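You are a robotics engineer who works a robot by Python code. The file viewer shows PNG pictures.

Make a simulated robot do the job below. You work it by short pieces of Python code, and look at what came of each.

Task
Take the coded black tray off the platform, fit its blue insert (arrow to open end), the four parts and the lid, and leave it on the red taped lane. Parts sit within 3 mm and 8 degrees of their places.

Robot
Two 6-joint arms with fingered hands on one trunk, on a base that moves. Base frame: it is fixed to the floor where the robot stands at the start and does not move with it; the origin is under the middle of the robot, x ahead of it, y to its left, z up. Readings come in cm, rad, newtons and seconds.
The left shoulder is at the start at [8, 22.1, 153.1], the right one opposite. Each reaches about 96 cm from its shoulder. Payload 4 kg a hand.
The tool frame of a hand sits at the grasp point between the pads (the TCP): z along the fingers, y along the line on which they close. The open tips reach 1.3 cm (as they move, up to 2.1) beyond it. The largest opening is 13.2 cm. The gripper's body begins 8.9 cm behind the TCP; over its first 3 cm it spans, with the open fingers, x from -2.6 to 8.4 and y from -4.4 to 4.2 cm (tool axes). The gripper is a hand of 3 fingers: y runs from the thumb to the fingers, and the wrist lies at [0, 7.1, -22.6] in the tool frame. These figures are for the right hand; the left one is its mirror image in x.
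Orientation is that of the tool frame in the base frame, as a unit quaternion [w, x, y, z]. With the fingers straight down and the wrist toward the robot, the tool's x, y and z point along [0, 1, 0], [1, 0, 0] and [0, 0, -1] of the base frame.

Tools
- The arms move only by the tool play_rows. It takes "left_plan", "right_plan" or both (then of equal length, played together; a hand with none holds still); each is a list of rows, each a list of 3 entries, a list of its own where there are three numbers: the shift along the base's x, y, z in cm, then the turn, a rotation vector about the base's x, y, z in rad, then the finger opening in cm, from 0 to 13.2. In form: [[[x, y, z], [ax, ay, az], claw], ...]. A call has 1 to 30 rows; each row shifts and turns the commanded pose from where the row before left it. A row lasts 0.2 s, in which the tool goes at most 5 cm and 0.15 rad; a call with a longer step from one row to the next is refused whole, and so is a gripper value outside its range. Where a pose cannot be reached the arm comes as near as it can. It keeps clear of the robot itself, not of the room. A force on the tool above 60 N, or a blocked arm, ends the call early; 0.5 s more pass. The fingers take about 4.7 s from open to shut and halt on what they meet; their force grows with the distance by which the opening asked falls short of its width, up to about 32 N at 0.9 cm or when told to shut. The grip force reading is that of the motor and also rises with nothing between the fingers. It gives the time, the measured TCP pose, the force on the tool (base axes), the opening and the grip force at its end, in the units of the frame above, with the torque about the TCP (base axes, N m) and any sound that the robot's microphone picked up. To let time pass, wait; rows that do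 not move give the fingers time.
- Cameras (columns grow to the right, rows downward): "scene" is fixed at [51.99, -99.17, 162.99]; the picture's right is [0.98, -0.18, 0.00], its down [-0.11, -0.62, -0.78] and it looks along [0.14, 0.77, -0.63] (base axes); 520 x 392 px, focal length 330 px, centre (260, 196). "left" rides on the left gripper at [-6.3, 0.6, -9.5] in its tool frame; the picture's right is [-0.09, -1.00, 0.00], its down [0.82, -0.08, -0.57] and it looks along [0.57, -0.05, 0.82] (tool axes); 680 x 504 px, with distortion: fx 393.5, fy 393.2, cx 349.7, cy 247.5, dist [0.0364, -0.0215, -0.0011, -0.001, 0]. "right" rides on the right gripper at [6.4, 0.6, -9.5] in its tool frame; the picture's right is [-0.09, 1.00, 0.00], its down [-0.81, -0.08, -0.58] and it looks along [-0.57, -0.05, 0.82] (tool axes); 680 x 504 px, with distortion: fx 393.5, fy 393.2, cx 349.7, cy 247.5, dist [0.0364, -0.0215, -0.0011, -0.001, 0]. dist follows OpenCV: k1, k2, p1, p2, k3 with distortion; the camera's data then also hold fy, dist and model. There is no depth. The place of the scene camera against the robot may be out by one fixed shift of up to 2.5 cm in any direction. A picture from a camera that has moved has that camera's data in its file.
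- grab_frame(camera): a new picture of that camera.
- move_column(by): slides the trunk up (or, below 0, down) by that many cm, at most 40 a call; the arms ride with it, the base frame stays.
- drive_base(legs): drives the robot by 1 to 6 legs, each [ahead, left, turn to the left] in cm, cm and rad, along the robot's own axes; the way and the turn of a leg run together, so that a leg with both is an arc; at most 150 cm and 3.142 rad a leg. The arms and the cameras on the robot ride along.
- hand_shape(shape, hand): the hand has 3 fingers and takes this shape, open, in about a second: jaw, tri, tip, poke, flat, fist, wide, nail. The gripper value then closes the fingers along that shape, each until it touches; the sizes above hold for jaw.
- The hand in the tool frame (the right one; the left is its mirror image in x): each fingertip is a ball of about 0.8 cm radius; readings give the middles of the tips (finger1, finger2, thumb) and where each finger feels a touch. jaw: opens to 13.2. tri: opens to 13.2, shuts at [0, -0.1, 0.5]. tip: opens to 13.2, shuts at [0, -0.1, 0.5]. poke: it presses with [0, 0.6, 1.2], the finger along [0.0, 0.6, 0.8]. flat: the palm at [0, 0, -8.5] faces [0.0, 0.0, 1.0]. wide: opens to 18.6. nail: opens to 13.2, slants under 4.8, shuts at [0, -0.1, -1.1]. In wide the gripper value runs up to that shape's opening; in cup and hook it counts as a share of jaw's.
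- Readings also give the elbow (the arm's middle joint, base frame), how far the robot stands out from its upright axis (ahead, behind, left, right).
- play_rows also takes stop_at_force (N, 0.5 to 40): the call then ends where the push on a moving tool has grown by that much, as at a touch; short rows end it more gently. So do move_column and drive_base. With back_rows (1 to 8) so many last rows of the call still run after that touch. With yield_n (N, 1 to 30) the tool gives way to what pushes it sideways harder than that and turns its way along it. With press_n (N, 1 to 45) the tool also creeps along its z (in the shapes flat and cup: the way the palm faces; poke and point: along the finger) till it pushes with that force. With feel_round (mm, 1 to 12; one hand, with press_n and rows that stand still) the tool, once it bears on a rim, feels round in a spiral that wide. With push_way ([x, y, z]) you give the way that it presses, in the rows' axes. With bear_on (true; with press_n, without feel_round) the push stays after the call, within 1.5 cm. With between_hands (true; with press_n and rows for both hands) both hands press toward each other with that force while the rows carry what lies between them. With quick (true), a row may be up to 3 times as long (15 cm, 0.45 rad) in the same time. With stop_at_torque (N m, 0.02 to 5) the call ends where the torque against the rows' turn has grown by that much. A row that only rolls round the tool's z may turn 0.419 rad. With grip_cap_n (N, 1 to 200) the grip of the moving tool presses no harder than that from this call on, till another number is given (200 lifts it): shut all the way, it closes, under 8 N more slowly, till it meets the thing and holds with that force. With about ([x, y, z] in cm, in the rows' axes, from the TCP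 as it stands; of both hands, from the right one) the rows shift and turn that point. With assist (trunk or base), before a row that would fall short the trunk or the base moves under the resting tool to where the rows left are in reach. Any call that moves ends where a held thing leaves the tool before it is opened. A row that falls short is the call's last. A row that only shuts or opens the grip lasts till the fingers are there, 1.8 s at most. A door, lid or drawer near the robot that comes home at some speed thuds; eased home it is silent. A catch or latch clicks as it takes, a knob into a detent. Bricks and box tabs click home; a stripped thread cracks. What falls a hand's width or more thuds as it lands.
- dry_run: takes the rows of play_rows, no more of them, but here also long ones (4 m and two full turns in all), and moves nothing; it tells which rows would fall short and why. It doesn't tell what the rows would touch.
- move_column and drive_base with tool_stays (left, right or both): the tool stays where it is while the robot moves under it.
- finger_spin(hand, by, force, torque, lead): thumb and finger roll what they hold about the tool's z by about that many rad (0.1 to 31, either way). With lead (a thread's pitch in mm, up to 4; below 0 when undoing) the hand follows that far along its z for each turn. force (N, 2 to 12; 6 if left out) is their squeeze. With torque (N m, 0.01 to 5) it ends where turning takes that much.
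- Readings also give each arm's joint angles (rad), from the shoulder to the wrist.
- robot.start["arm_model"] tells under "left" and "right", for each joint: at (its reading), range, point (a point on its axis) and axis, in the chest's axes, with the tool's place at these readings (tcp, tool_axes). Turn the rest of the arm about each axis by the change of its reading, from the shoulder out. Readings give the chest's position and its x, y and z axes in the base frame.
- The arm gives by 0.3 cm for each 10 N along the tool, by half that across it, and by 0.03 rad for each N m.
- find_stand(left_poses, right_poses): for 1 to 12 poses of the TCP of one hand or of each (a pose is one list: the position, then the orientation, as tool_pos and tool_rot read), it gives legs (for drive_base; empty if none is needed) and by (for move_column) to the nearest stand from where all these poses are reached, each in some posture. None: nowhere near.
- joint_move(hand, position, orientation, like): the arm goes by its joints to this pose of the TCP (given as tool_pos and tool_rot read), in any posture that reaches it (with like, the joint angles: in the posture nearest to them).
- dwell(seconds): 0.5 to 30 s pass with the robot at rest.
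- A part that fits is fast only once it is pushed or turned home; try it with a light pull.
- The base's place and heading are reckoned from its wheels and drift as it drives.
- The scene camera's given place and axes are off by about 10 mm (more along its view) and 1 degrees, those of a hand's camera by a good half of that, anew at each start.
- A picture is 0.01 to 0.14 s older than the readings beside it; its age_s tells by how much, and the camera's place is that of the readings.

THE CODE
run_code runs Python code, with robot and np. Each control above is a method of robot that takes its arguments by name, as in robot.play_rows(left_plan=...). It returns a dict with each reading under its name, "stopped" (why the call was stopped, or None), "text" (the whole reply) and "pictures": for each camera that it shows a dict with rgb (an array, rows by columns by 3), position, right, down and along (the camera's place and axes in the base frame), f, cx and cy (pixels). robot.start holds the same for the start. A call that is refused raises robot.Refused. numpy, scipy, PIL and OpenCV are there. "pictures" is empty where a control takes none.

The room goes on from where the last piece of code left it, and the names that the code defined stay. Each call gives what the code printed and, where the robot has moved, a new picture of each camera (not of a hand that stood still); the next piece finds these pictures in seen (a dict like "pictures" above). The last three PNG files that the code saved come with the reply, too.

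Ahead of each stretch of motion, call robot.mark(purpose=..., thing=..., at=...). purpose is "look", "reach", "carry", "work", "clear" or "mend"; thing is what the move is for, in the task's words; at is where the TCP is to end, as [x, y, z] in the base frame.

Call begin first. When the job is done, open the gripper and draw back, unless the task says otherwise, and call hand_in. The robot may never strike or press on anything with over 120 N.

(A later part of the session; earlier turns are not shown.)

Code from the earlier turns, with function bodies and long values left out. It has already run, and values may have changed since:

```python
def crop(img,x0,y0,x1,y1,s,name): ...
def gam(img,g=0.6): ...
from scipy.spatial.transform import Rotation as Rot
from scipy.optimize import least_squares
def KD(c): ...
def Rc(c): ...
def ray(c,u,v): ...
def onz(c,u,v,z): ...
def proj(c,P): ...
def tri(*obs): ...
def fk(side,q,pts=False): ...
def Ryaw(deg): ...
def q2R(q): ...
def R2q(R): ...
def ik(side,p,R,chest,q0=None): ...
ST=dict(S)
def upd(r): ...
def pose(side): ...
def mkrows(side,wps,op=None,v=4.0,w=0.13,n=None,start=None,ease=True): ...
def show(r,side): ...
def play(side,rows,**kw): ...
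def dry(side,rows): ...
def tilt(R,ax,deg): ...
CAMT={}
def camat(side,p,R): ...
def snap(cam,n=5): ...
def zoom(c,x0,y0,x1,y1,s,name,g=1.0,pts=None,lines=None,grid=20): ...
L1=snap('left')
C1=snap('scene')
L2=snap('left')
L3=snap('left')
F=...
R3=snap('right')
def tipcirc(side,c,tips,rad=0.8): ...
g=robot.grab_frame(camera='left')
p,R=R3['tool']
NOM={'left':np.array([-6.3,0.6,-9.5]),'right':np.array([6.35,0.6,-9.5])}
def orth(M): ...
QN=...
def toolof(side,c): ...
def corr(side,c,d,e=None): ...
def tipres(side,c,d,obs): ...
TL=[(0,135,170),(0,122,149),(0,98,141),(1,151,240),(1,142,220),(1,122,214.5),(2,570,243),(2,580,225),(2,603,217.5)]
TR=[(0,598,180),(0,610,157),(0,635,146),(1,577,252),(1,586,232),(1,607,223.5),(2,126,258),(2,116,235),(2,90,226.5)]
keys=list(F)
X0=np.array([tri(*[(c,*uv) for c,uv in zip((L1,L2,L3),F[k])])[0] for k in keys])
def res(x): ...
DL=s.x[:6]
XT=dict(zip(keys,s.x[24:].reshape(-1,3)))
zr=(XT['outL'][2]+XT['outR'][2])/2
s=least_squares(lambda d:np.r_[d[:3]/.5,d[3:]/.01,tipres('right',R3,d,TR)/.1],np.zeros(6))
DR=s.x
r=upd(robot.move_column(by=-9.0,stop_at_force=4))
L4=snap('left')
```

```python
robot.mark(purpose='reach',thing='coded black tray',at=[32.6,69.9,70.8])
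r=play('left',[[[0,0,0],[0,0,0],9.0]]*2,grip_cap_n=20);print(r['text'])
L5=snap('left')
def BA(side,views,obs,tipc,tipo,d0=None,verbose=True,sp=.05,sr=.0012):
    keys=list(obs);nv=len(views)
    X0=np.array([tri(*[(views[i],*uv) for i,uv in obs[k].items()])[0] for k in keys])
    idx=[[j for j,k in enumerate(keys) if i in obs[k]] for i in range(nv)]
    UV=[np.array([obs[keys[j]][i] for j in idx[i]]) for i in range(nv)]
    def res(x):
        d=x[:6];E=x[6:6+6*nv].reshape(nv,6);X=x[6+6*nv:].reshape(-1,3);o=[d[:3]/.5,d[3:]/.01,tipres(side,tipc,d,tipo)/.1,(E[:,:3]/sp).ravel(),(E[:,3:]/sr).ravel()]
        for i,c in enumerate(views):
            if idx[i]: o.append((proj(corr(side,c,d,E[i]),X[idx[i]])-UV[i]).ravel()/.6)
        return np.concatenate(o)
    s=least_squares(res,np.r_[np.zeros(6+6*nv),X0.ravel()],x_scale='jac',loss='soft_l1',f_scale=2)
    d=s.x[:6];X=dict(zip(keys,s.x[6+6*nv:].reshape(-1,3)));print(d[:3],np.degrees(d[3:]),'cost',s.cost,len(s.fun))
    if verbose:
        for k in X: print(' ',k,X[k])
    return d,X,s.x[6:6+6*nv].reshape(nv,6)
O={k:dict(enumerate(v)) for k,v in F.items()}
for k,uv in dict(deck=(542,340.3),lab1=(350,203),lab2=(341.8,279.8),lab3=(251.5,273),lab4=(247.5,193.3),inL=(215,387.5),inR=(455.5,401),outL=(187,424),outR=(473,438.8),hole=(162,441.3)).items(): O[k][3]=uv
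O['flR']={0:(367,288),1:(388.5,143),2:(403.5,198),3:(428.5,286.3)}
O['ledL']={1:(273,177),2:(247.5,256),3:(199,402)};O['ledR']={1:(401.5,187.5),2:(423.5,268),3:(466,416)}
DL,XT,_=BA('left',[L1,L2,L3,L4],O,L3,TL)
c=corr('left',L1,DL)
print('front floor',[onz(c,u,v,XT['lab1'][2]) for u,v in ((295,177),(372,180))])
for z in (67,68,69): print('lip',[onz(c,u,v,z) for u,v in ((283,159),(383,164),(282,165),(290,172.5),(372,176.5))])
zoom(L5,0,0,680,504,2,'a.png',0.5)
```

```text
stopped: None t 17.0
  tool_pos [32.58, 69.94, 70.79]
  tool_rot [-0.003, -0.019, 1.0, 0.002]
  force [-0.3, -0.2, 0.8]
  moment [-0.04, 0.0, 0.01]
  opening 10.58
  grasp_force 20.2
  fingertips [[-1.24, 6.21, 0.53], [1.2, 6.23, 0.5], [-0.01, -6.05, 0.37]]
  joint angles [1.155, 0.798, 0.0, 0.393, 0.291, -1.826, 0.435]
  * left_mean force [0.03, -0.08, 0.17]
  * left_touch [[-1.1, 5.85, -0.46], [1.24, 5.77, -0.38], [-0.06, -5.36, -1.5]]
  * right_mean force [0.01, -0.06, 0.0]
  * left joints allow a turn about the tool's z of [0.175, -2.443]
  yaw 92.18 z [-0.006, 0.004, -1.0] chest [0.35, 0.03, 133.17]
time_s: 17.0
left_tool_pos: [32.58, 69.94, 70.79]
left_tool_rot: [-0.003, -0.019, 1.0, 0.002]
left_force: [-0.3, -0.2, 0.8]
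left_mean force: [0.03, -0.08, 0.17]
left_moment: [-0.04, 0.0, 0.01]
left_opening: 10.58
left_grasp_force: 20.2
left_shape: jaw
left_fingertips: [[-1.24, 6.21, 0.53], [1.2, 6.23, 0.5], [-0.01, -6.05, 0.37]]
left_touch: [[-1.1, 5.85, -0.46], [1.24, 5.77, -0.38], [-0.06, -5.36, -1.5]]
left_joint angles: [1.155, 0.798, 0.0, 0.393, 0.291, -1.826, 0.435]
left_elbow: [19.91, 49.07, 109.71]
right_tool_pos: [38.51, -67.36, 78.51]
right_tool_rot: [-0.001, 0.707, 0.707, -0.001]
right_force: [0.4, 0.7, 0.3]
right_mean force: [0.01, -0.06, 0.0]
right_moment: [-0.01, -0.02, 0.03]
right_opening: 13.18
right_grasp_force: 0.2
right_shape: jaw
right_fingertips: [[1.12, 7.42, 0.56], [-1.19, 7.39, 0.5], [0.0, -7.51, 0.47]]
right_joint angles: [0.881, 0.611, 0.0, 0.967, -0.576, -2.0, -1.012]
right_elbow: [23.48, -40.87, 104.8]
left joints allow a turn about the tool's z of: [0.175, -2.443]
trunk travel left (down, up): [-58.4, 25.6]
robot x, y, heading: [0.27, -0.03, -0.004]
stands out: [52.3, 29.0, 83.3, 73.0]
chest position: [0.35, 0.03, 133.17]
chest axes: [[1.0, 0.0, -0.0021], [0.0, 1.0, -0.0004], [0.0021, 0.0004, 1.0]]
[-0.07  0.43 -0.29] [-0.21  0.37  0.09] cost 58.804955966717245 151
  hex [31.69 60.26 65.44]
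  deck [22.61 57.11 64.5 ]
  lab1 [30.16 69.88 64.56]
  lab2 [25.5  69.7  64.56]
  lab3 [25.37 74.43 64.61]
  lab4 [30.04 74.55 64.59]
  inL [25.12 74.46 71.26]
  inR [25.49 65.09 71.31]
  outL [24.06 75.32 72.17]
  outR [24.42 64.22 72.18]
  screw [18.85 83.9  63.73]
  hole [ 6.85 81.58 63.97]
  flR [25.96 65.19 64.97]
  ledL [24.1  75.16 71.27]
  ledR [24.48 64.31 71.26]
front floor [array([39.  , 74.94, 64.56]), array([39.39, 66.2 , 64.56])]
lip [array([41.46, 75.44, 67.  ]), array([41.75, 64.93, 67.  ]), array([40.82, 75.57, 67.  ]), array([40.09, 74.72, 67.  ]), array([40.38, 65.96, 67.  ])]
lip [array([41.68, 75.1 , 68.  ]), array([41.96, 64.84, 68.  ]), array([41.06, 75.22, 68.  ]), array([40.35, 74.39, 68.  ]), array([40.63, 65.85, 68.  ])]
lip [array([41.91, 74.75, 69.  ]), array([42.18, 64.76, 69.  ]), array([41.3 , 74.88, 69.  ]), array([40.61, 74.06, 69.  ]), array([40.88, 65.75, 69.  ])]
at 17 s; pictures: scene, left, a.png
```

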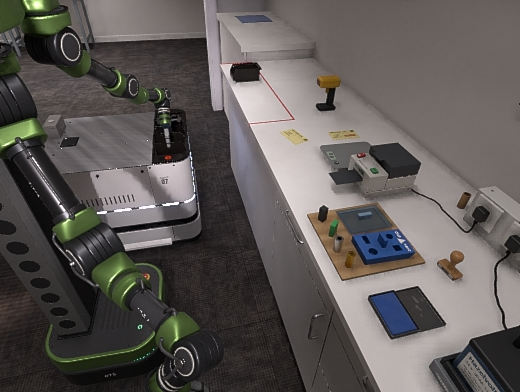

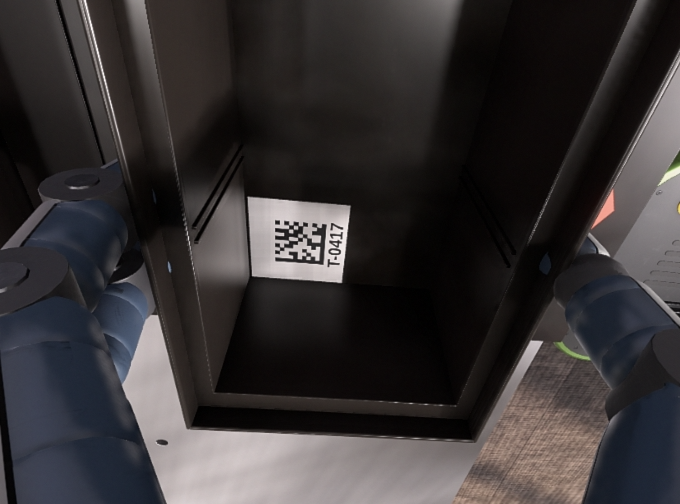

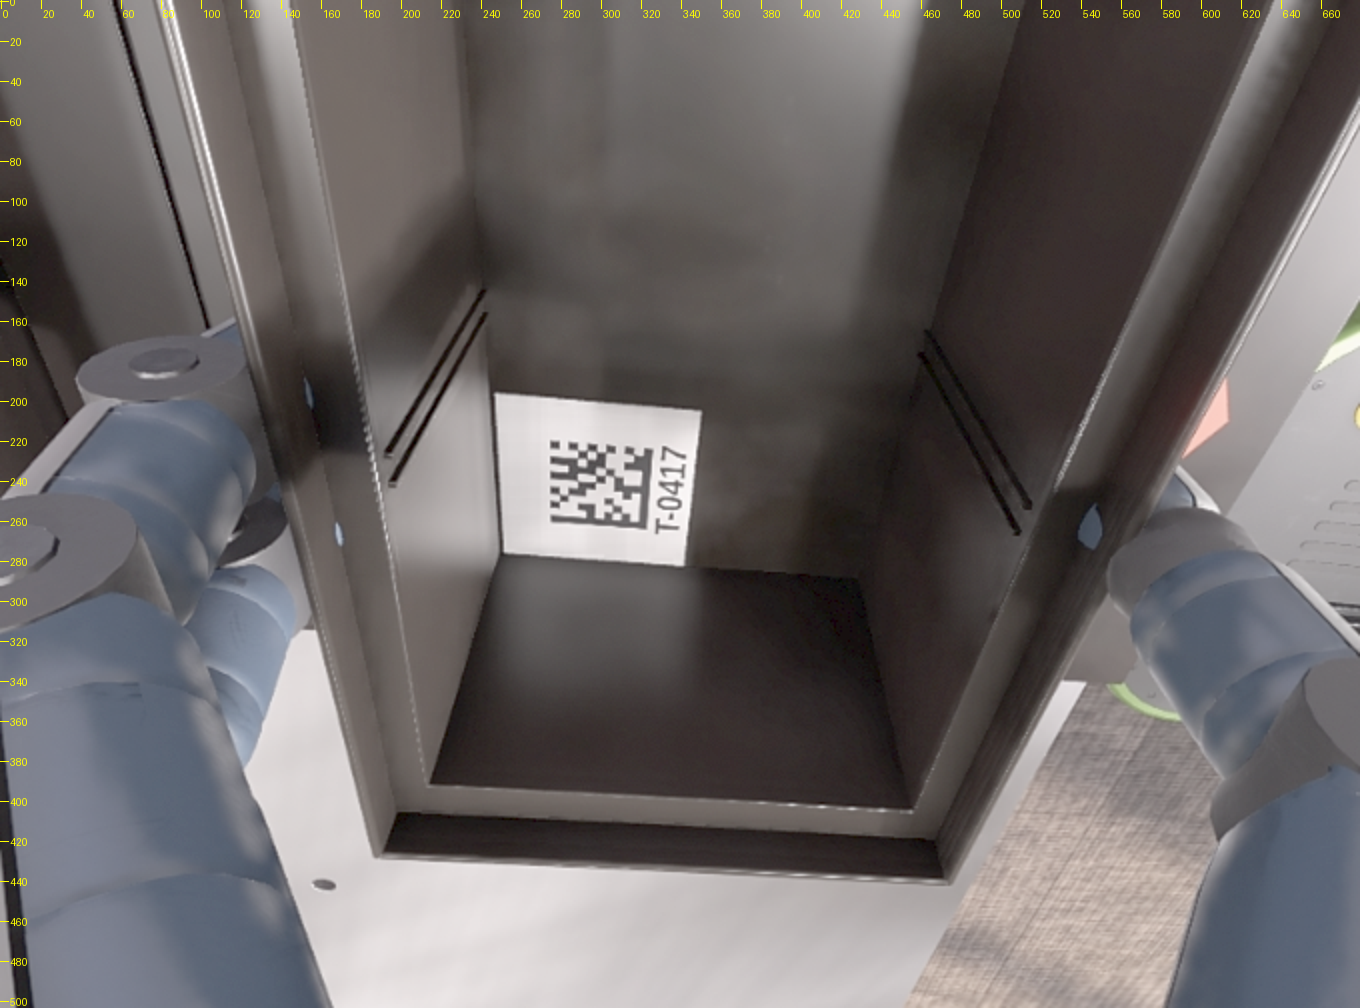

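```python
robot.mark(purpose='carry',thing='coded black tray',at=[32.6,69.9,91])
r=upd(robot.move_column(by=20));show(r,'left')
def aik(side,p,R,chest):
    sh=np.array(chest)+[7.53,22.27 if side=='left' else -21.9,0]
    W=np.array(p)+R@[0,7.06,-22.56]-sh;az=np.arctan2(W[1],W[0]);rr=np.hypot(W[0],W[1]);D=np.linalg.norm(W);a,b=37.68,34.41
    if D>a+b-0.05: return None,-(D-a-b)/10-.01
    el=np.arccos((D*D-a*a-b*b)/(2*a*b));pit=np.arctan2(W[2],rr)+np.arcsin(a*np.sin(el)/D)+np.radians(6.34)
    u=np.array([np.cos(az)*np.cos(pit),np.sin(az)*np.cos(pit),np.sin(pit)]);h=R@[0,-.643,.766]
    j6=np.arccos(u@h);n=np.cross(u,h);n/=np.linalg.norm(n);n0=np.array([-np.sin(az),np.cos(az),0])
    j5=np.arctan2(np.cross(n0,n)@-u,n0@n);j7=np.arctan2(np.cross(n,R[:,0])@-h,n@R[:,0])
    m=min(2.007-j6,3.0-abs(j7),2.86-abs(j5),el-0.1,1.867-abs(az))
    return np.array([az,el,j5,-j6,j7]),m
print(aik('left',*pose('left'),ST['chest position']),aik('right',*pose('right'),ST['chest position']))
def need(tx,ty,th):
    N=[('right',[96.5,-43,z],183.5) for z in (97,106)]+[('right',[97,-31,z],-86.5) for z in (94.5,102)]
    N+=[('right',[tx,ty,z],th+180) for z in (96,108)]+[('right',[tx,ty,z],th-90) for z in (100,104)]
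    N+=[('left',[tx,ty,z],th+90) for z in (98,104)]
    return N
out=[]
for bx in range(20,45,4):
 for by in range(-24,20,4):
  for cz in (146,150,153,156,158.5):
   for tx,ty in ((86,0),(86,6),(84,-8)):
    for th in range(0,100,10):
      ms=[aik(s,p,Ryaw(y),[bx,by,cz]) for s,p,y in need(tx,ty,th)]
      m=min(x[1] for x in ms)
      if m>-0.2 and all(x[0] is not None for x in ms) and ms[0][0][4]<0 and ms[4][0][4]<0: out.append((round(m,3),bx,by,cz,tx,ty,th,int(np.sign(ms[-1][0][4]))))
out.sort(reverse=True)
for o in out[:15]: print(o)
```

```text
stopped: None t 20.0
  tool_pos [32.67, 69.86, 90.83]
  tool_rot [-0.003, -0.019, 1.0, 0.002]
  force [-0.8, -0.3, -1.0]
  moment [-0.01, 0.0, 0.0]
  opening 10.58
  grasp_force 19.3
  fingertips [[-1.24, 6.21, 0.53], [1.2, 6.23, 0.5], [-0.01, -6.05, 0.37]]
  joint angles [1.154, 0.792, 0.0, 0.407, 0.291, -1.833, 0.438]
  * left_touch [[-1.2, 5.78, -0.42], [1.2, 5.85, -0.4], [0.04, -5.43, -1.49]]
  yaw 92.18 z [-0.006, 0.004, -1.0] chest [0.23, 0.14, 153.1]
(array([ 1.14,  0.19,  0.3 , -1.83,  0.45]), np.float64(0.09091398799242303)) (array([-0.88,  0.73,  0.58, -1.99,  1.  ]), np.float64(0.014095489662272698))
(np.float64(0.143), 40, -12, 158.5, 86, 6, 60, 1)
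(np.float64(0.137), 36, -12, 158.5, 86, 6, 70, 1)
(np.float64(0.137), 36, -12, 158.5, 86, 6, 60, 1)
(np.float64(0.13), 32, -12, 158.5, 86, 0, 60, 1)
(np.float64(0.13), 32, -12, 158.5, 86, 0, 50, 1)
(np.float64(0.128), 36, -8, 158.5, 86, 6, 60, 1)
(np.float64(0.125), 28, -8, 150, 86, 6, 50, 1)
(np.float64(0.124), 36, -12, 156, 86, 6, 60, 1)
(np.float64(0.124), 32, -8, 156, 86, 6, 60, 1)
(np.float64(0.123), 36, -4, 158.5, 86, 6, 50, 1)
(np.float64(0.118), 32, -4, 156, 86, 6, 50, 1)
(np.float64(0.117), 32, -8, 158.5, 86, 6, 60, 1)
(np.float64(0.117), 32, -8, 158.5, 86, 0, 50, 1)
(np.float64(0.117), 32, -12, 156, 86, 0, 50, 1)
(np.float64(0.116), 32, -8, 158.5, 86, 6, 50, 1)
at 20 s; pictures: scene, right, left
```

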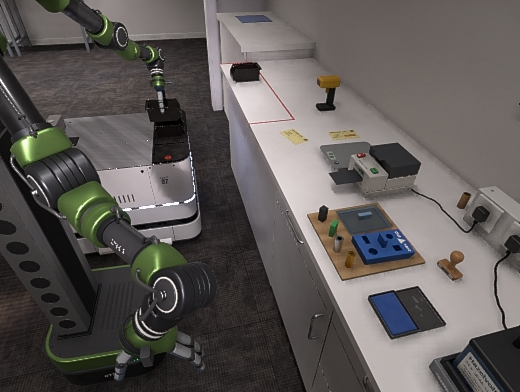

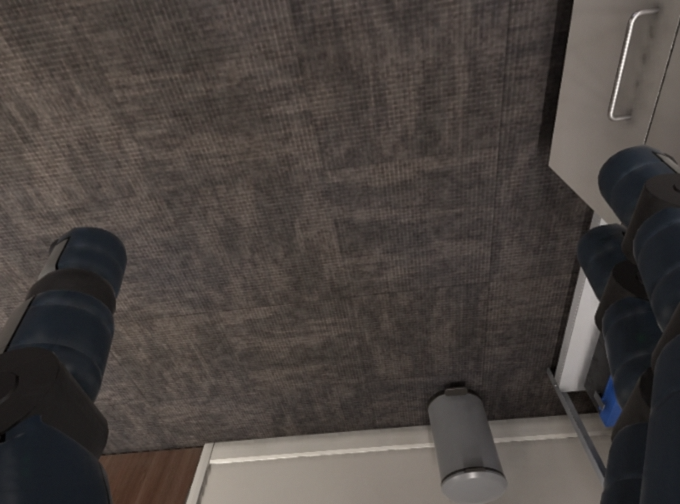

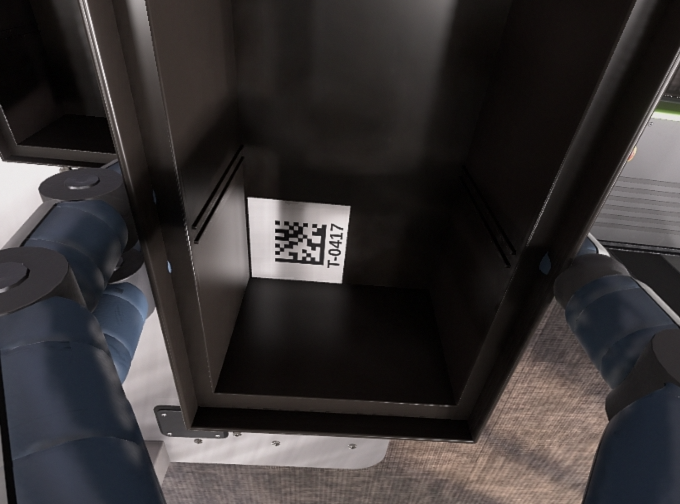

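```python
zoom(C1,312,200,362,272,15,'a.png',0.7,grid=5)
zoom(C1,330,198,420,270,14,'b.png',0.7,grid=5)
zoom(C1,310,135,425,205,11,'c.png',0.8,grid=5)
```

```text
at 20 s; pictures: a.png, b.png, c.png
```

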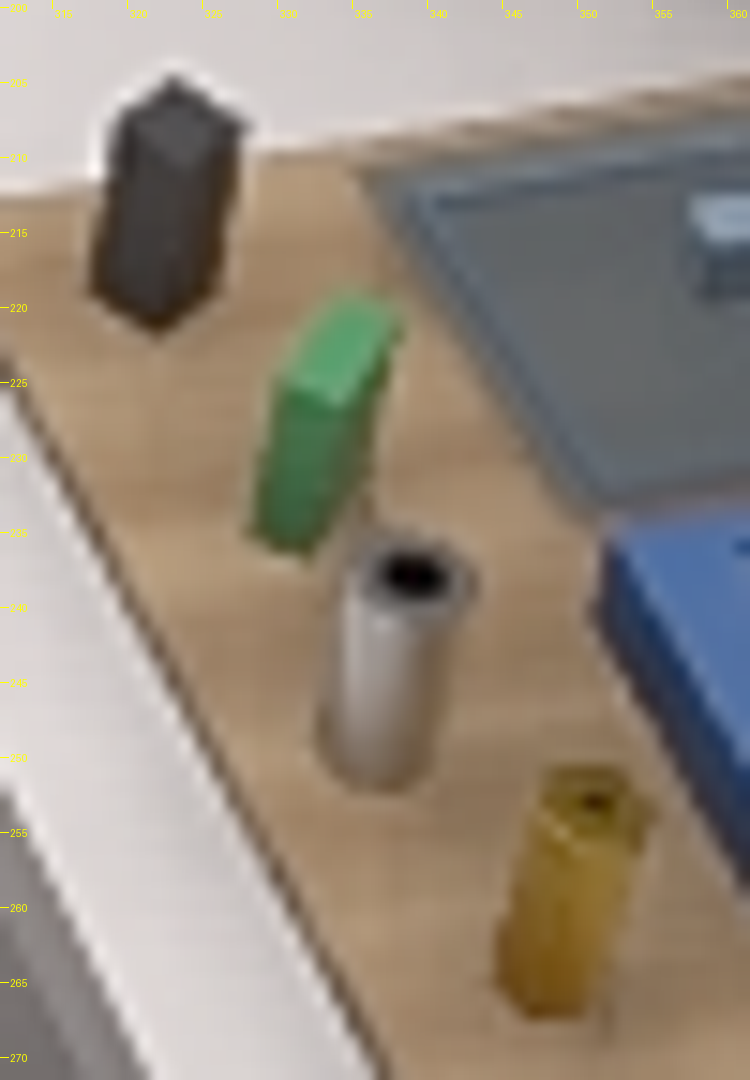

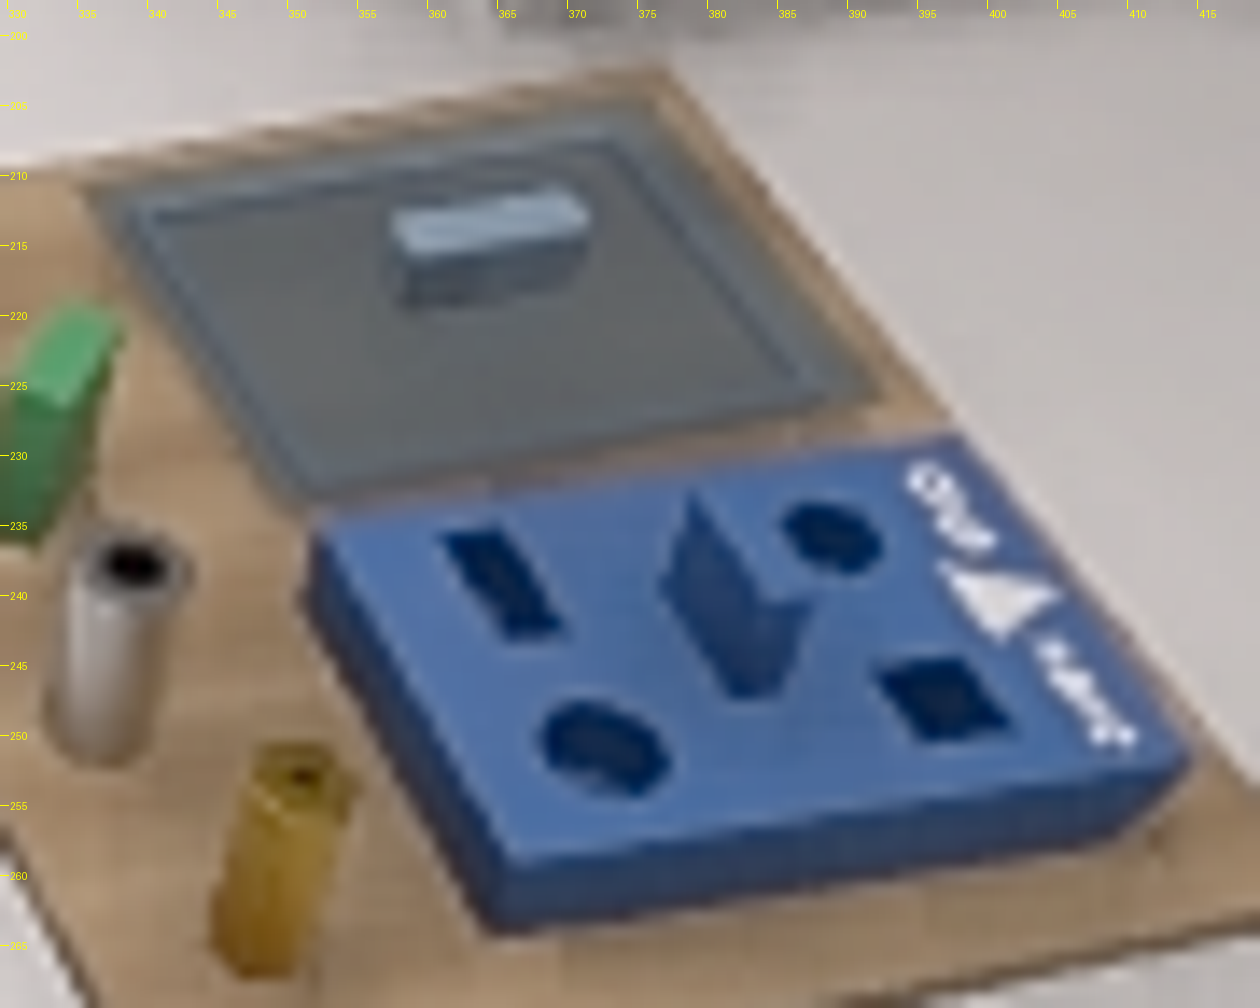

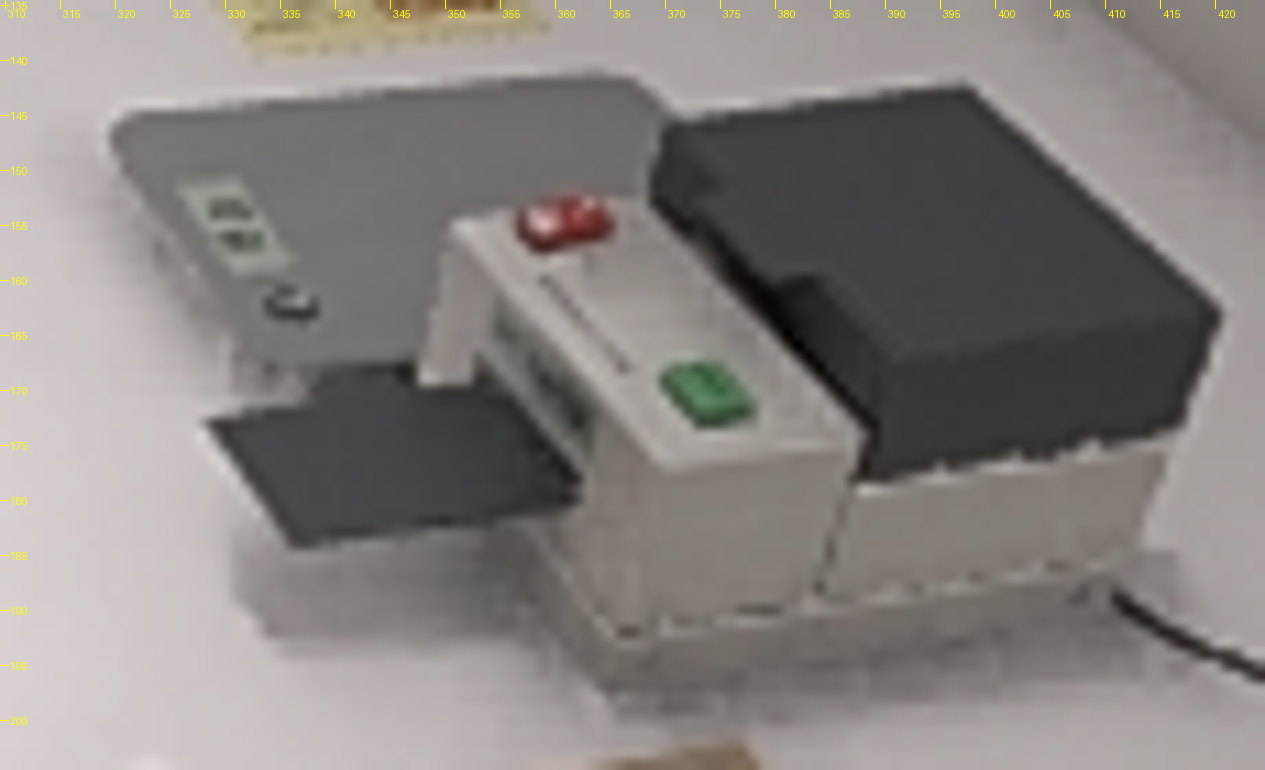

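```python
g=[onz(C1,u,v,97.5) for u,v in ((330,225),(334,226.3),(338.4,220.5),(334.3,219))];print('green',g,np.degrees(np.arctan2(*(g[2]-g[1]+g[3]-g[0])[1::-1])))
b=[onz(C1,u,v,97.5) for u,v in ((319.3,207.3),(323.8,210.5),(328,207.7),(323.2,204.6))];print('black',b,np.degrees(np.arctan2(*(b[2]-b[1]+b[3]-b[0])[1::-1])))
print('bottoms',onz(C1,332,236.8,93),onz(C1,322,222,93))
print('insert',[onz(C1,u,v,95.2) for u,v in ((352.3,235),(397.5,228.5),(414.5,251.5),(366,259))])
print('holes',[onz(C1,u,v,95.2) for u,v in ((365.3,239.3),(372.6,250.9),(388.9,235.9),(396.7,247.4))])
print('lid',[onz(C1,u,v,93.7) for u,v in ((335,210.7),(375.5,204),(392.7,226),(350,233))])
for z in (96.5,98): print('machine tray',[onz(C1,u,v,z) for u,v in ((328,173),(336,184.3))])
print('scale',[onz(C1,u,v,94.3) for u,v in ((319.5,147),(331,166))])
def marg(s,p,y,ch,tl=0):
    R=Ryaw(y);R=tilt(R,R[:,1],tl) if tl else R
    j,m=aik(s,p,R,ch)
    if j is None: return m-.15
    return min(2.007+j[3],3.0-abs(j[4]),(j[1]-0.25)/2)
out=[]
for bx in range(20,40,3):
 for by in range(-20,0,3):
  for cz in (147,150,153,156,158.5):
   ch=[bx,by,cz]
   m0=min([marg('right',[96.5,-43,z],183.5,ch) for z in (97,105)])
   mg=min([marg('right',[85,-35,z],-47,ch) for z in (96,98)])
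   ml=min([marg('right',[97,-31,z],-86.5,ch) for z in (94.5,99)])
   if m0<0.03: continue
   for tx,ty in ((85,0),(85,4)):
    for th in range(40,81,10):
      m=min([marg(s,p,y,ch) for s,p,y in need(tx,ty,th)[4:]])
      out.append((round(min(m,m0,mg+.08),3),bx,by,cz,ty,th,round(m0,2),round(m,2),round(mg,2),round(ml,2)))
out.sort(reverse=True)
for o in out[:15]: print([float(x) for x in o])
```

```text
green [array([ 83.67, -35.36,  97.5 ]), array([ 84.61, -36.07,  97.5 ]), array([ 86.71, -33.99,  97.5 ]), array([ 85.76, -33.17,  97.5 ])] 45.575251259345606
black [array([ 83.09, -27.38,  97.5 ]), array([ 83.96, -29.03,  97.5 ]), array([ 85.63, -28.02,  97.5 ]), array([ 84.66, -26.37,  97.5 ])] 31.877842660808458
bottoms [ 84.74 -35.85  93.  ] [ 83.87 -29.27  93.  ]
insert [array([ 89.67, -38.17,  95.2 ]), array([103.72, -37.98,  95.2 ]), array([103.86, -47.03,  95.2 ]), array([ 89.79, -47.2 ,  95.2 ])]
holes [array([ 92.62, -40.41,  95.2 ]), array([ 92.76, -44.84,  95.2 ]), array([ 99.82, -40.34,  95.2 ]), array([ 99.84, -44.8 ,  95.2 ])]
lid [array([ 89.29, -25.68,  93.7 ]), array([103.43, -24.84,  93.7 ]), array([103.97, -35.38,  93.7 ]), array([ 90.16, -35.93,  93.7 ])]
machine tray [array([92.39, -9.02, 96.5 ]), array([ 92.82, -15.86,  96.5 ])]
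machine tray [array([ 91.48, -11.05,  98.  ]), array([ 91.9 , -17.74,  98.  ])]
scale [array([96.5 , 12.34, 94.3 ]), array([96.37, -1.84, 94.3 ])]
[0.108, 26.0, -5.0, 158.5, 0.0, 40.0, 0.11, 0.12, 0.03, -0.65]
[0.058, 26.0, -2.0, 158.5, 4.0, 40.0, 0.06, 0.1, 0.04, -0.7]
[0.058, 26.0, -2.0, 158.5, 0.0, 50.0, 0.06, 0.12, 0.04, -0.7]
[0.058, 26.0, -2.0, 158.5, 0.0, 40.0, 0.06, 0.17, 0.04, -0.7]
[0.057, 26.0, -5.0, 158.5, 0.0, 50.0, 0.11, 0.06, 0.03, -0.65]
[0.056, 26.0, -8.0, 158.5, 0.0, 40.0, 0.15, 0.06, 0.03, -0.61]
[0.05, 29.0, -11.0, 158.5, 0.0, 50.0, 0.15, 0.07, -0.03, -0.34]
[0.048, 26.0, -2.0, 158.5, 0.0, 60.0, 0.06, 0.05, 0.04, -0.7]
[0.036, 29.0, -8.0, 158.5, 4.0, 50.0, 0.22, 0.04, -0.04, -0.36]
[0.036, 29.0, -8.0, 158.5, 0.0, 60.0, 0.22, 0.09, -0.04, -0.36]
[0.036, 29.0, -8.0, 158.5, 0.0, 50.0, 0.22, 0.14, -0.04, -0.36]
[0.033, 20.0, -5.0, 150.0, 0.0, 40.0, 0.05, 0.04, -0.05, -0.76]
[0.031, 29.0, -8.0, 158.5, 0.0, 40.0, 0.22, 0.03, -0.04, -0.36]
[0.03, 26.0, -2.0, 158.5, 4.0, 50.0, 0.06, 0.03, 0.04, -0.7]
[0.03, 23.0, -5.0, 156.0, 0.0, 40.0, 0.03, 0.04, 0.02, -0.77]
at 20 s; pictures: none, as the robot has not moved
```

```python
out=[]
for bx in range(29,45,3):
 for by in range(-42,-26,3):
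  for cz in (150,153,156):
   ch=[bx,by,cz]
   m0=min([marg('right',[96.5,-42.6,z],181,ch) for z in (97,105)])
   mg=min([marg('right',[85,-34.7,z],135.5,ch) for z in (96,102)]+[marg('right',[84.3,-27.7,z],122,ch) for z in (96,100)])
   ml=min([marg('left',[96.7,-30.5,z],93.5,ch) for z in (94.5,102)])
   if m0<0.03: continue
   for tx,ty in ((85,-2),(85,2)):
    for th in range(10,50,5):
      m=min([marg('right',[tx+d,ty+d,z],th+180,ch) for z in (96,108) for d in (-3,3)]);m2=min([marg('left',[tx,ty,z],th+90,ch) for z in (98,105)])
      out.append((round(min(m,m0+.05,mg,ml,m2),3),bx,by,cz,ty,th,round(m0,2),round(m,2),round(mg,2),round(ml,2),round(m2,2)))
out.sort(reverse=True)
for o in out[:8]+[o for o in out if o[3]==153][:8]: print([float(x) for x in o])
```

```text
[0.117, 44.0, -30.0, 156.0, -2.0, 40.0, 0.07, 0.18, 0.12, 0.43, 0.35]
[0.117, 44.0, -30.0, 156.0, -2.0, 35.0, 0.07, 0.18, 0.12, 0.43, 0.29]
[0.117, 44.0, -30.0, 156.0, -2.0, 30.0, 0.07, 0.17, 0.12, 0.43, 0.24]
[0.117, 44.0, -30.0, 156.0, -2.0, 25.0, 0.07, 0.16, 0.12, 0.43, 0.18]
[0.117, 44.0, -30.0, 156.0, -2.0, 20.0, 0.07, 0.14, 0.12, 0.43, 0.13]
[0.11, 41.0, -30.0, 156.0, -2.0, 40.0, 0.06, 0.12, 0.16, 0.37, 0.36]
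[0.107, 41.0, -30.0, 156.0, -2.0, 35.0, 0.06, 0.11, 0.16, 0.37, 0.31]
[0.096, 41.0, -30.0, 153.0, -2.0, 40.0, 0.05, 0.13, 0.1, 0.42, 0.29]
[0.096, 41.0, -30.0, 153.0, -2.0, 40.0, 0.05, 0.13, 0.1, 0.42, 0.29]
[0.096, 41.0, -30.0, 153.0, -2.0, 35.0, 0.05, 0.19, 0.1, 0.42, 0.24]
[0.096, 41.0, -30.0, 153.0, -2.0, 30.0, 0.05, 0.18, 0.1, 0.42, 0.19]
[0.096, 41.0, -30.0, 153.0, -2.0, 25.0, 0.05, 0.17, 0.1, 0.42, 0.14]
[0.088, 38.0, -30.0, 153.0, -2.0, 40.0, 0.04, 0.09, 0.14, 0.35, 0.31]
[0.088, 38.0, -30.0, 153.0, -2.0, 35.0, 0.04, 0.11, 0.14, 0.35, 0.26]
[0.088, 38.0, -30.0, 153.0, -2.0, 30.0, 0.04, 0.1, 0.14, 0.35, 0.21]
[0.084, 41.0, -30.0, 153.0, -2.0, 20.0, 0.05, 0.15, 0.1, 0.42, 0.08]
at 20 s; pictures: none, as the robot has not moved
```

```python
def check(side,rows,ch=None,start=None):
    p,R=start if start is not None else pose(side);ch=ST['chest position'] if ch is None else ch;o=[]
    for dp,dr,_ in rows:
        p=p+dp;R=Rot.from_rotvec(dr).as_matrix()@R;o.append(aik(side,p,R,ch)[1])
    print(side,len(rows),np.array(o))
wl=[([46,52,94],Ryaw(112)),([44.3,30,104],Ryaw(120))]
wr=[([46,-44,102],Ryaw(68)),([47.3,-17,110],Ryaw(136))]
n=max(len(mkrows('left',wl)),len(mkrows('right',wr)))
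rl=mkrows('left',wl,n=n);rr=mkrows('right',wr,n=n)
check('left',rl);check('right',rr)
print(robot.dry_run(left_plan=rl,right_plan=rr)['text'])
print(proj(camat('right',[88,-49,110],Ryaw(136)),[[96.5,-42.6,97],[84.3,-27.7,97],[85.4,-46.8,97],[96.7,-30.5,94],[104,-47,95]]))
```

```text
left 20 [0.15 0.13 0.11 0.11 0.11 0.12 0.13 0.14 0.15 0.15 0.15 0.15 0.15 0.15 0.15 0.16 0.17 0.17 0.18 0.19]
right 20 [0.01 0.02 0.03 0.04 0.06 0.08 0.1  0.13 0.15 0.17 0.19 0.21 0.22 0.24 0.24 0.25 0.26 0.26 0.26 0.26]
every row is in reach
left fingertips at the last pose, as now bent (base frame): [[42.2, 35.9, 103.5], [40.1, 34.8, 103.5], [47.2, 24.8, 103.6]]
right fingertips at the last pose, as now bent (base frame): [[41.1, -12.8, 109.5], [42.7, -11.1, 109.5], [52.6, -22.3, 109.6]]
[[339.09 262.17]
 [607.48 266.76]
 [409.09 100.8 ]
 [442.27 313.28]
 [236.91 275.4 ]]
at 20 s; pictures: scene
```

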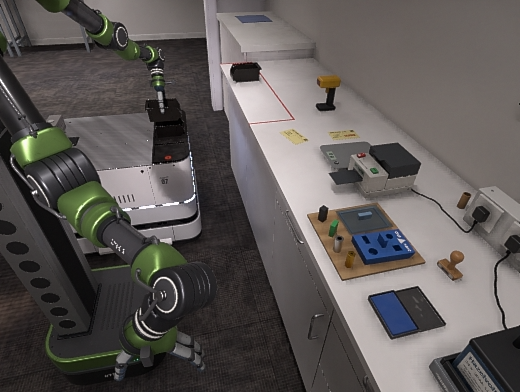

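```python
wr=[([46,-44,102],Ryaw(70)),([45.5,-15,111],Ryaw(142))]
n=max(len(mkrows('left',wl)),len(mkrows('right',wr)))
rl=mkrows('left',wl,n=n);rr=mkrows('right',wr,n=n)
robot.mark(purpose='carry',thing='coded black tray',at=[85,-2,99])
r=upd(robot.play_rows(left_plan=rl,right_plan=rr));show(r,'left');show(r,'right')
C4=snap('scene');P4=(pose('left'),pose('right'))
if r['stopped'] is None:
    r=upd(robot.drive_base(legs=[[40.8,-31.8,0]]));print(r['text'])
    R5=snap('right');L6=snap('left');C5=snap('scene');P5=(pose('left'),pose('right'))
    zoom(R5,0,0,680,504,2,'a.png',0.8);zoom(C5,220,90,440,290,5,'b.png',0.7)
```

```text
stopped: None t 24.9
  tool_pos [44.12, 29.94, 104.06]
  tool_rot [0.001, -0.255, 0.967, 0.0]
  force [-0.4, 0.3, -0.5]
  moment [-0.01, 0.0, 0.02]
  opening 10.57
  grasp_force 20.0
  fingertips [[-1.19, 6.07, 0.53], [1.2, 6.23, 0.5], [-0.01, -6.05, 0.37]]
  joint angles [0.407, -0.028, 0.0, 2.044, 0.724, -1.838, 1.944]
  * left_touch [[-1.07, 5.78, -0.4], [1.16, 5.79, -0.4], [0.05, -5.4, -1.44]]
  * left joints allow a turn about the tool's z of [0.175, -1.047]
  * right joints allow a turn about the tool's z of [0.349, -0.698]
  yaw 119.55 z [0.002, 0.001, -1.0] chest [0.19, 0.15, 153.1]
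stopped: None t 24.9
  tool_pos [45.62, -15.22, 110.77]
  tool_rot [0.0, -0.438, 0.899, 0.001]
  force [0.5, 0.0, 0.2]
  moment [-0.03, 0.02, 0.01]
  opening 13.18
  grasp_force 0.1
  fingertips [[1.12, 7.42, 0.56], [-1.19, 7.39, 0.5], [0.0, -7.51, 0.47]]
  joint angles [-0.339, 0.01, 0.0, 2.215, -0.583, -1.763, -2.389]
  * left_touch [[-1.07, 5.78, -0.4], [1.16, 5.79, -0.4], [0.05, -5.4, -1.44]]
  * left joints allow a turn about the tool's z of [0.175, -1.047]
  * right joints allow a turn about the tool's z of [0.349, -0.698]
  yaw 141.95 z [-0.001, 0.002, -1.0] chest [0.19, 0.15, 153.1]
time_s: 27.7
left_tool_pos: [84.18, -2.13, 104.11]
left_tool_rot: [0.0, -0.253, 0.967, 0.002]
left_force: [0.3, -0.7, -1.2]
left_moment: [0.01, 0.0, 0.0]
left_opening: 10.57
left_grasp_force: 20.1
left_shape: jaw
left_fingertips: [[-1.19, 6.07, 0.53], [1.2, 6.23, 0.5], [-0.01, -6.05, 0.37]]
left_touch: [[-1.12, 5.84, -0.36], [1.21, 5.83, -0.43], [0.05, -5.41, -1.53]]
left_joint angles: [0.41, -0.031, 0.0, 2.049, 0.726, -1.84, 1.944]
left_elbow: [50.37, -8.5, 115.45]
right_tool_pos: [85.43, -47.3, 110.78]
right_tool_rot: [-0.001, -0.436, 0.9, 0.003]
right_force: [0.3, -0.5, 0.1]
right_moment: [0.05, 0.04, -0.01]
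right_opening: 13.18
right_grasp_force: 0.1
right_shape: jaw
right_fingertips: [[1.12, 7.42, 0.56], [-1.19, 7.39, 0.5], [0.0, -7.51, 0.47]]
right_joint angles: [-0.34, 0.009, 0.0, 2.22, -0.585, -1.766, -2.391]
right_elbow: [51.7, -52.67, 115.62]
trunk travel left (down, up): [-78.4, 5.6]
robot x, y, heading: [40.02, -31.73, -0.008]
stands out: [53.0, 29.0, 41.9, 31.6]
chest position: [40.49, -31.97, 153.08]
chest axes: [[1.0, -0.0046, -0.0044], [0.0046, 1.0, 0.0022], [0.0044, -0.0022, 1.0]]
at 28 s; pictures: scene, right, left, a.png, b.png
```

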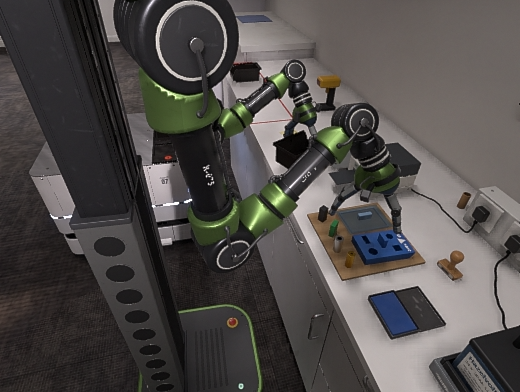

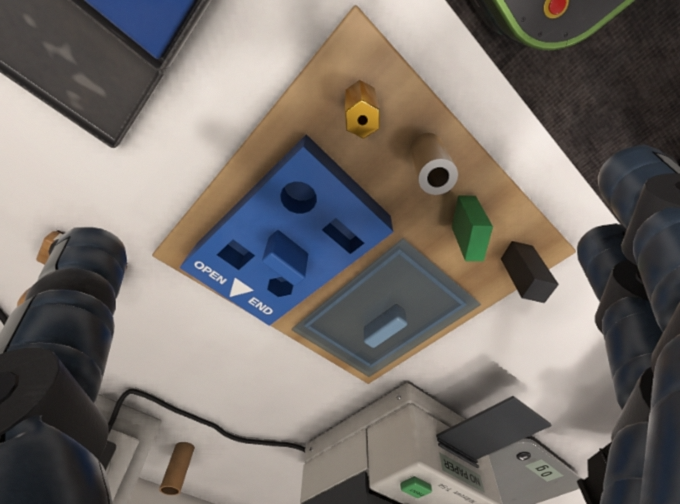

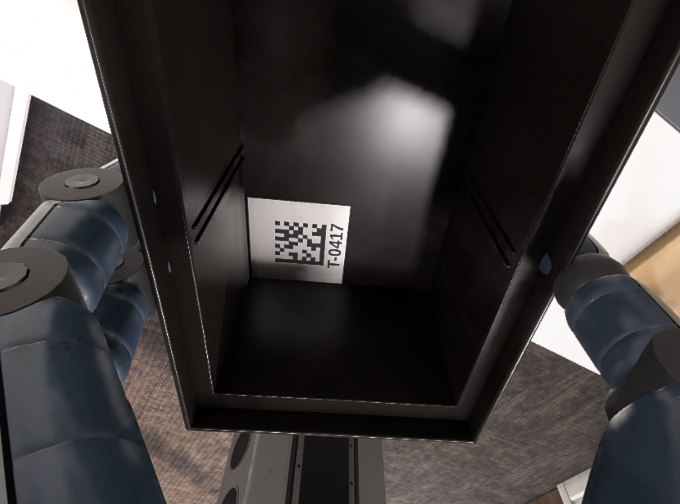

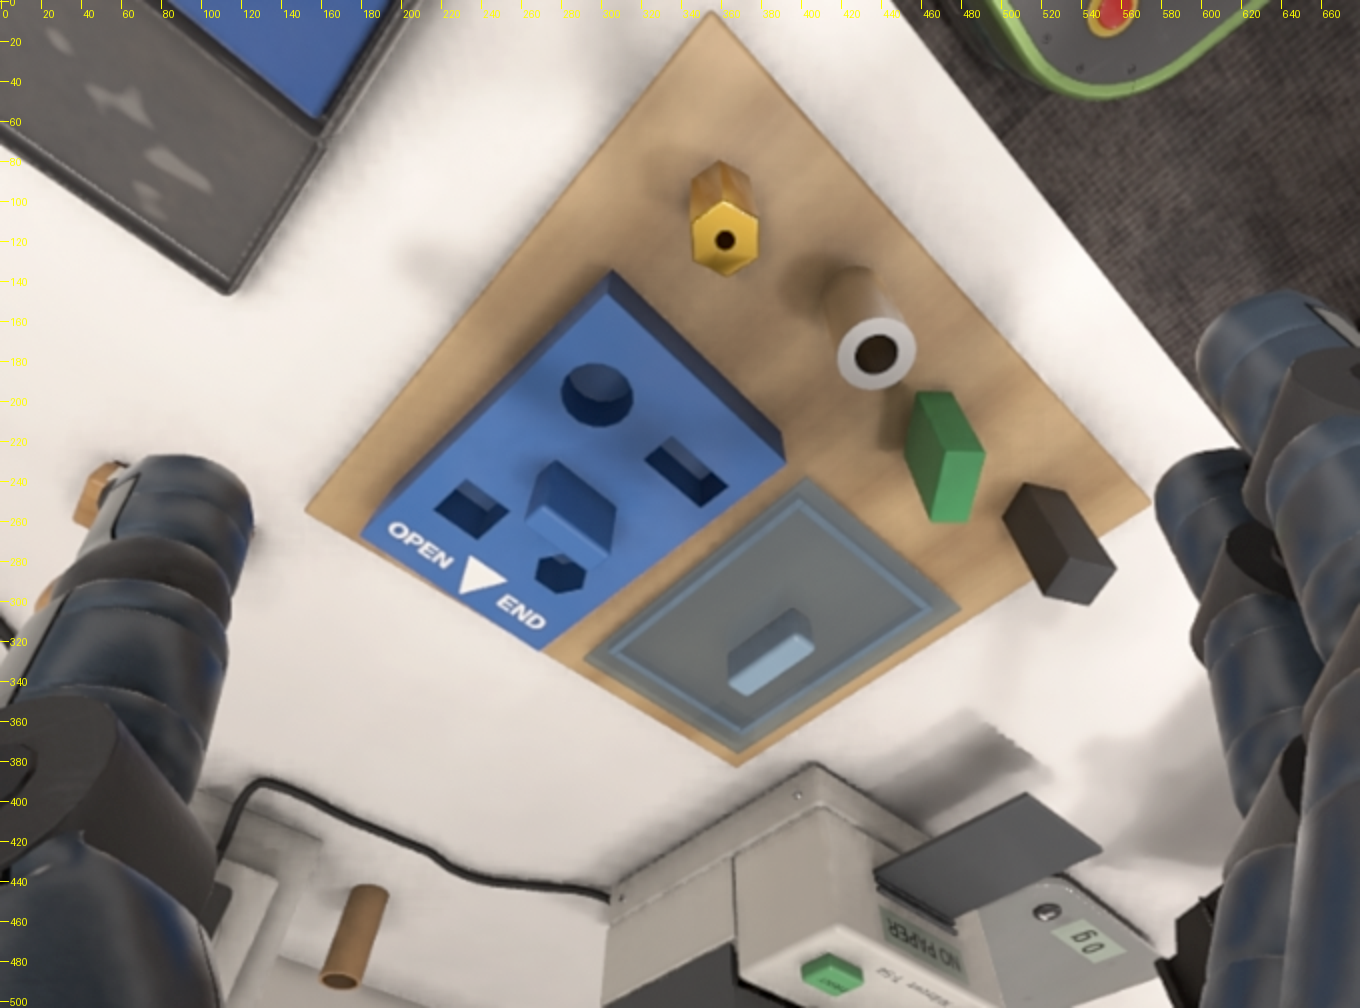

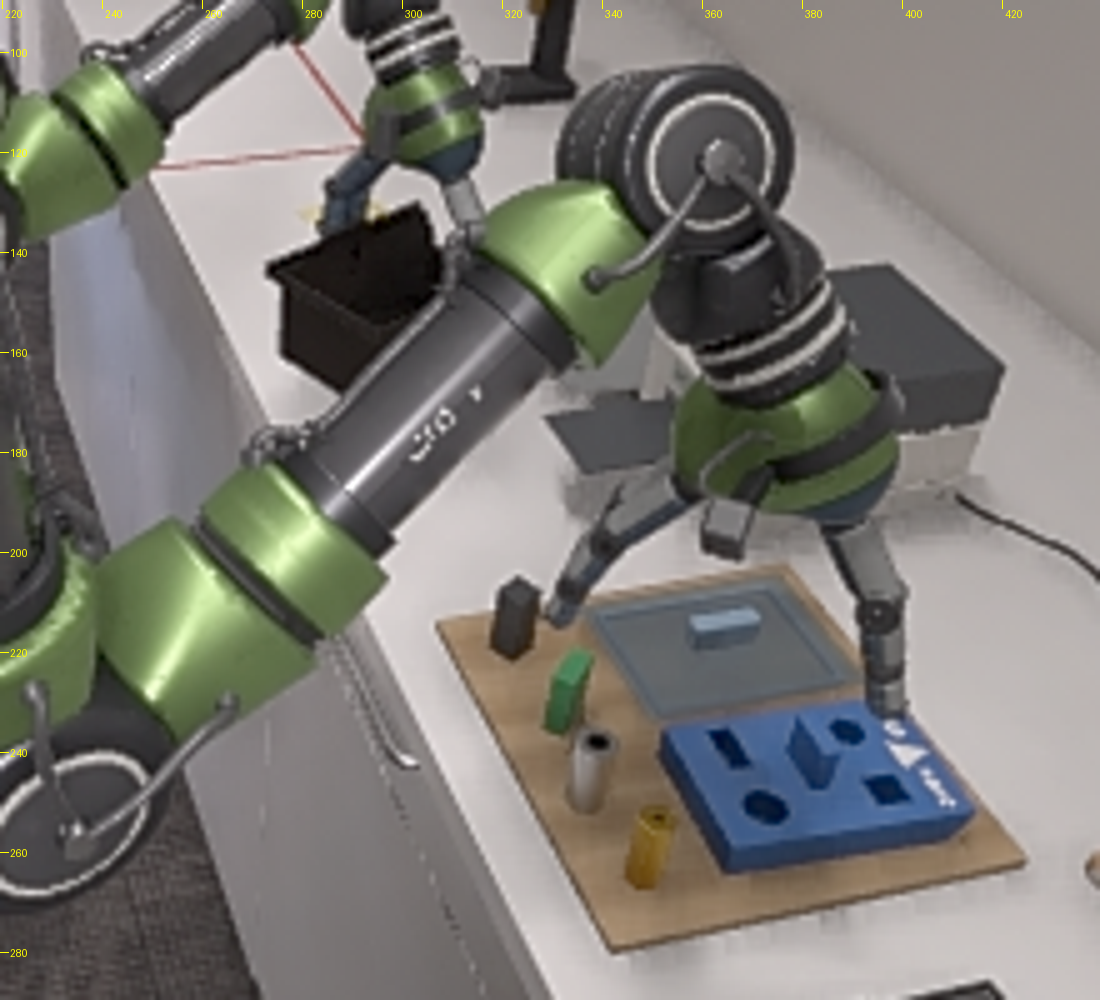

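```python
cl=corr('left',L6,DL);cr=corr('right',R5,DR)
for a,b in (((307,214),(575,250.5)),((377,202.2),(367.5,382.5)),((424.7,261.7),(151.5,254)),((342,279.5),(355,5.5))): print(tri((C1,*a),(cr,*b)))
for z in (91.5,92.5):
    print('edge L',[onz(cl,u,v,z) for u,v in ((31,95),(112,133),(531,341),(600,375))],'R',[onz(cr,u,v,z) for u,v in ((445,0),(617,222))])
print('scale',[onz(cr,u,v,94) for u,v in ((530,437),(580,478))],'mtray',tri((C1,328,173),(cr,550.5,423.5)),tri((C1,336,184.3),(cr,512.5,396)))
```

```text
(array([ 80.68, -24.13,  92.16]), [0.09, 0.09])
(array([103.49, -25.32,  94.66]), [0.15, 0.15])
(array([106.71, -48.84,  92.53]), [0.02, 0.02])
(array([ 82.29, -50.21,  92.19]), [0.13, 0.13])
edge L [array([74.67, 12.7 , 91.5 ]), array([75.03,  8.56, 91.5 ]), array([ 76.93, -25.2 ,  91.5 ]), array([ 77.44, -33.8 ,  91.5 ])] R [array([ 78.1, -46.6,  91.5]), array([ 76.88, -23.99,  91.5 ])]
edge L [array([75.32, 12.22, 92.5 ]), array([75.66,  8.27, 92.5 ]), array([ 77.48, -23.99,  92.5 ]), array([ 77.96, -32.21,  92.5 ])] R [array([ 78.21, -46.79,  92.5 ]), array([ 77.04, -24.98,  92.5 ])]
scale [array([96.86, -3.86, 94.  ]), array([97.01,  9.75, 94.  ])] mtray (array([92.94, -7.8 , 95.61]), [0.01, 0.01]) (array([ 93.62, -14.22,  95.18]), [0.02, 0.02])
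at 28 s; pictures: none, as the robot has not moved
```

```python
robot.mark(purpose='carry',thing='coded black tray',at=[85.6,-1.2,98.7])
r=play('left',mkrows('left',[([85.6,-1.2,100],Ryaw(120))],op=9.0,v=2))
r=play('left',[[[0,0,-0.2],[0,0,0],9.0]]*12,stop_at_force=3)
L7=snap('left')
```

```text
stopped: None t 29.0
  tool_pos [85.6, -0.81, 100.01]
  tool_rot [-0.001, -0.258, 0.966, -0.001]
  force [-0.4, -0.3, -1.1]
  moment [-0.04, 0.03, -0.01]
  opening 10.57
  grasp_force 20.4
  fingertips [[-1.19, 6.07, 0.53], [1.2, 6.23, 0.5], [-0.01, -6.05, 0.37]]
  joint angles [0.419, -0.014, 0.0, 1.904, 0.709, -1.745, 1.861]
  * left_touch [[-1.1, 5.83, -0.28], [1.16, 5.73, -0.44], [0.03, -5.41, -1.5]]
  * left joints allow a turn about the tool's z of [0.349, -1.047]
  yaw 119.91 z [-0.001, -0.002, -1.0] chest [40.0, -31.49, 153.21]
stopped: None t 31.9
  tool_pos [85.51, -0.87, 97.72]
  tool_rot [0.0, -0.257, 0.966, -0.001]
  force [0.7, 0.9, 0.8]
  moment [0.04, 0.02, 0.0]
  opening 10.54
  grasp_force 19.4
  fingertips [[-1.19, 6.07, 0.53], [1.2, 6.23, 0.5], [-0.01, -6.05, 0.37]]
  joint angles [0.417, -0.024, 0.0, 1.847, 0.7, -1.691, 1.817]
  * left_touch [[-1.01, 5.76, -0.38], [1.19, 5.82, -0.41], [-0.02, -5.4, -1.49]]
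  * left joints allow a turn about the tool's z of [0.524, -1.047]
  yaw 119.80 z [0.001, -0.002, -1.0] chest [40.03, -31.54, 153.05]
at 32 s; pictures: scene, right, left
```

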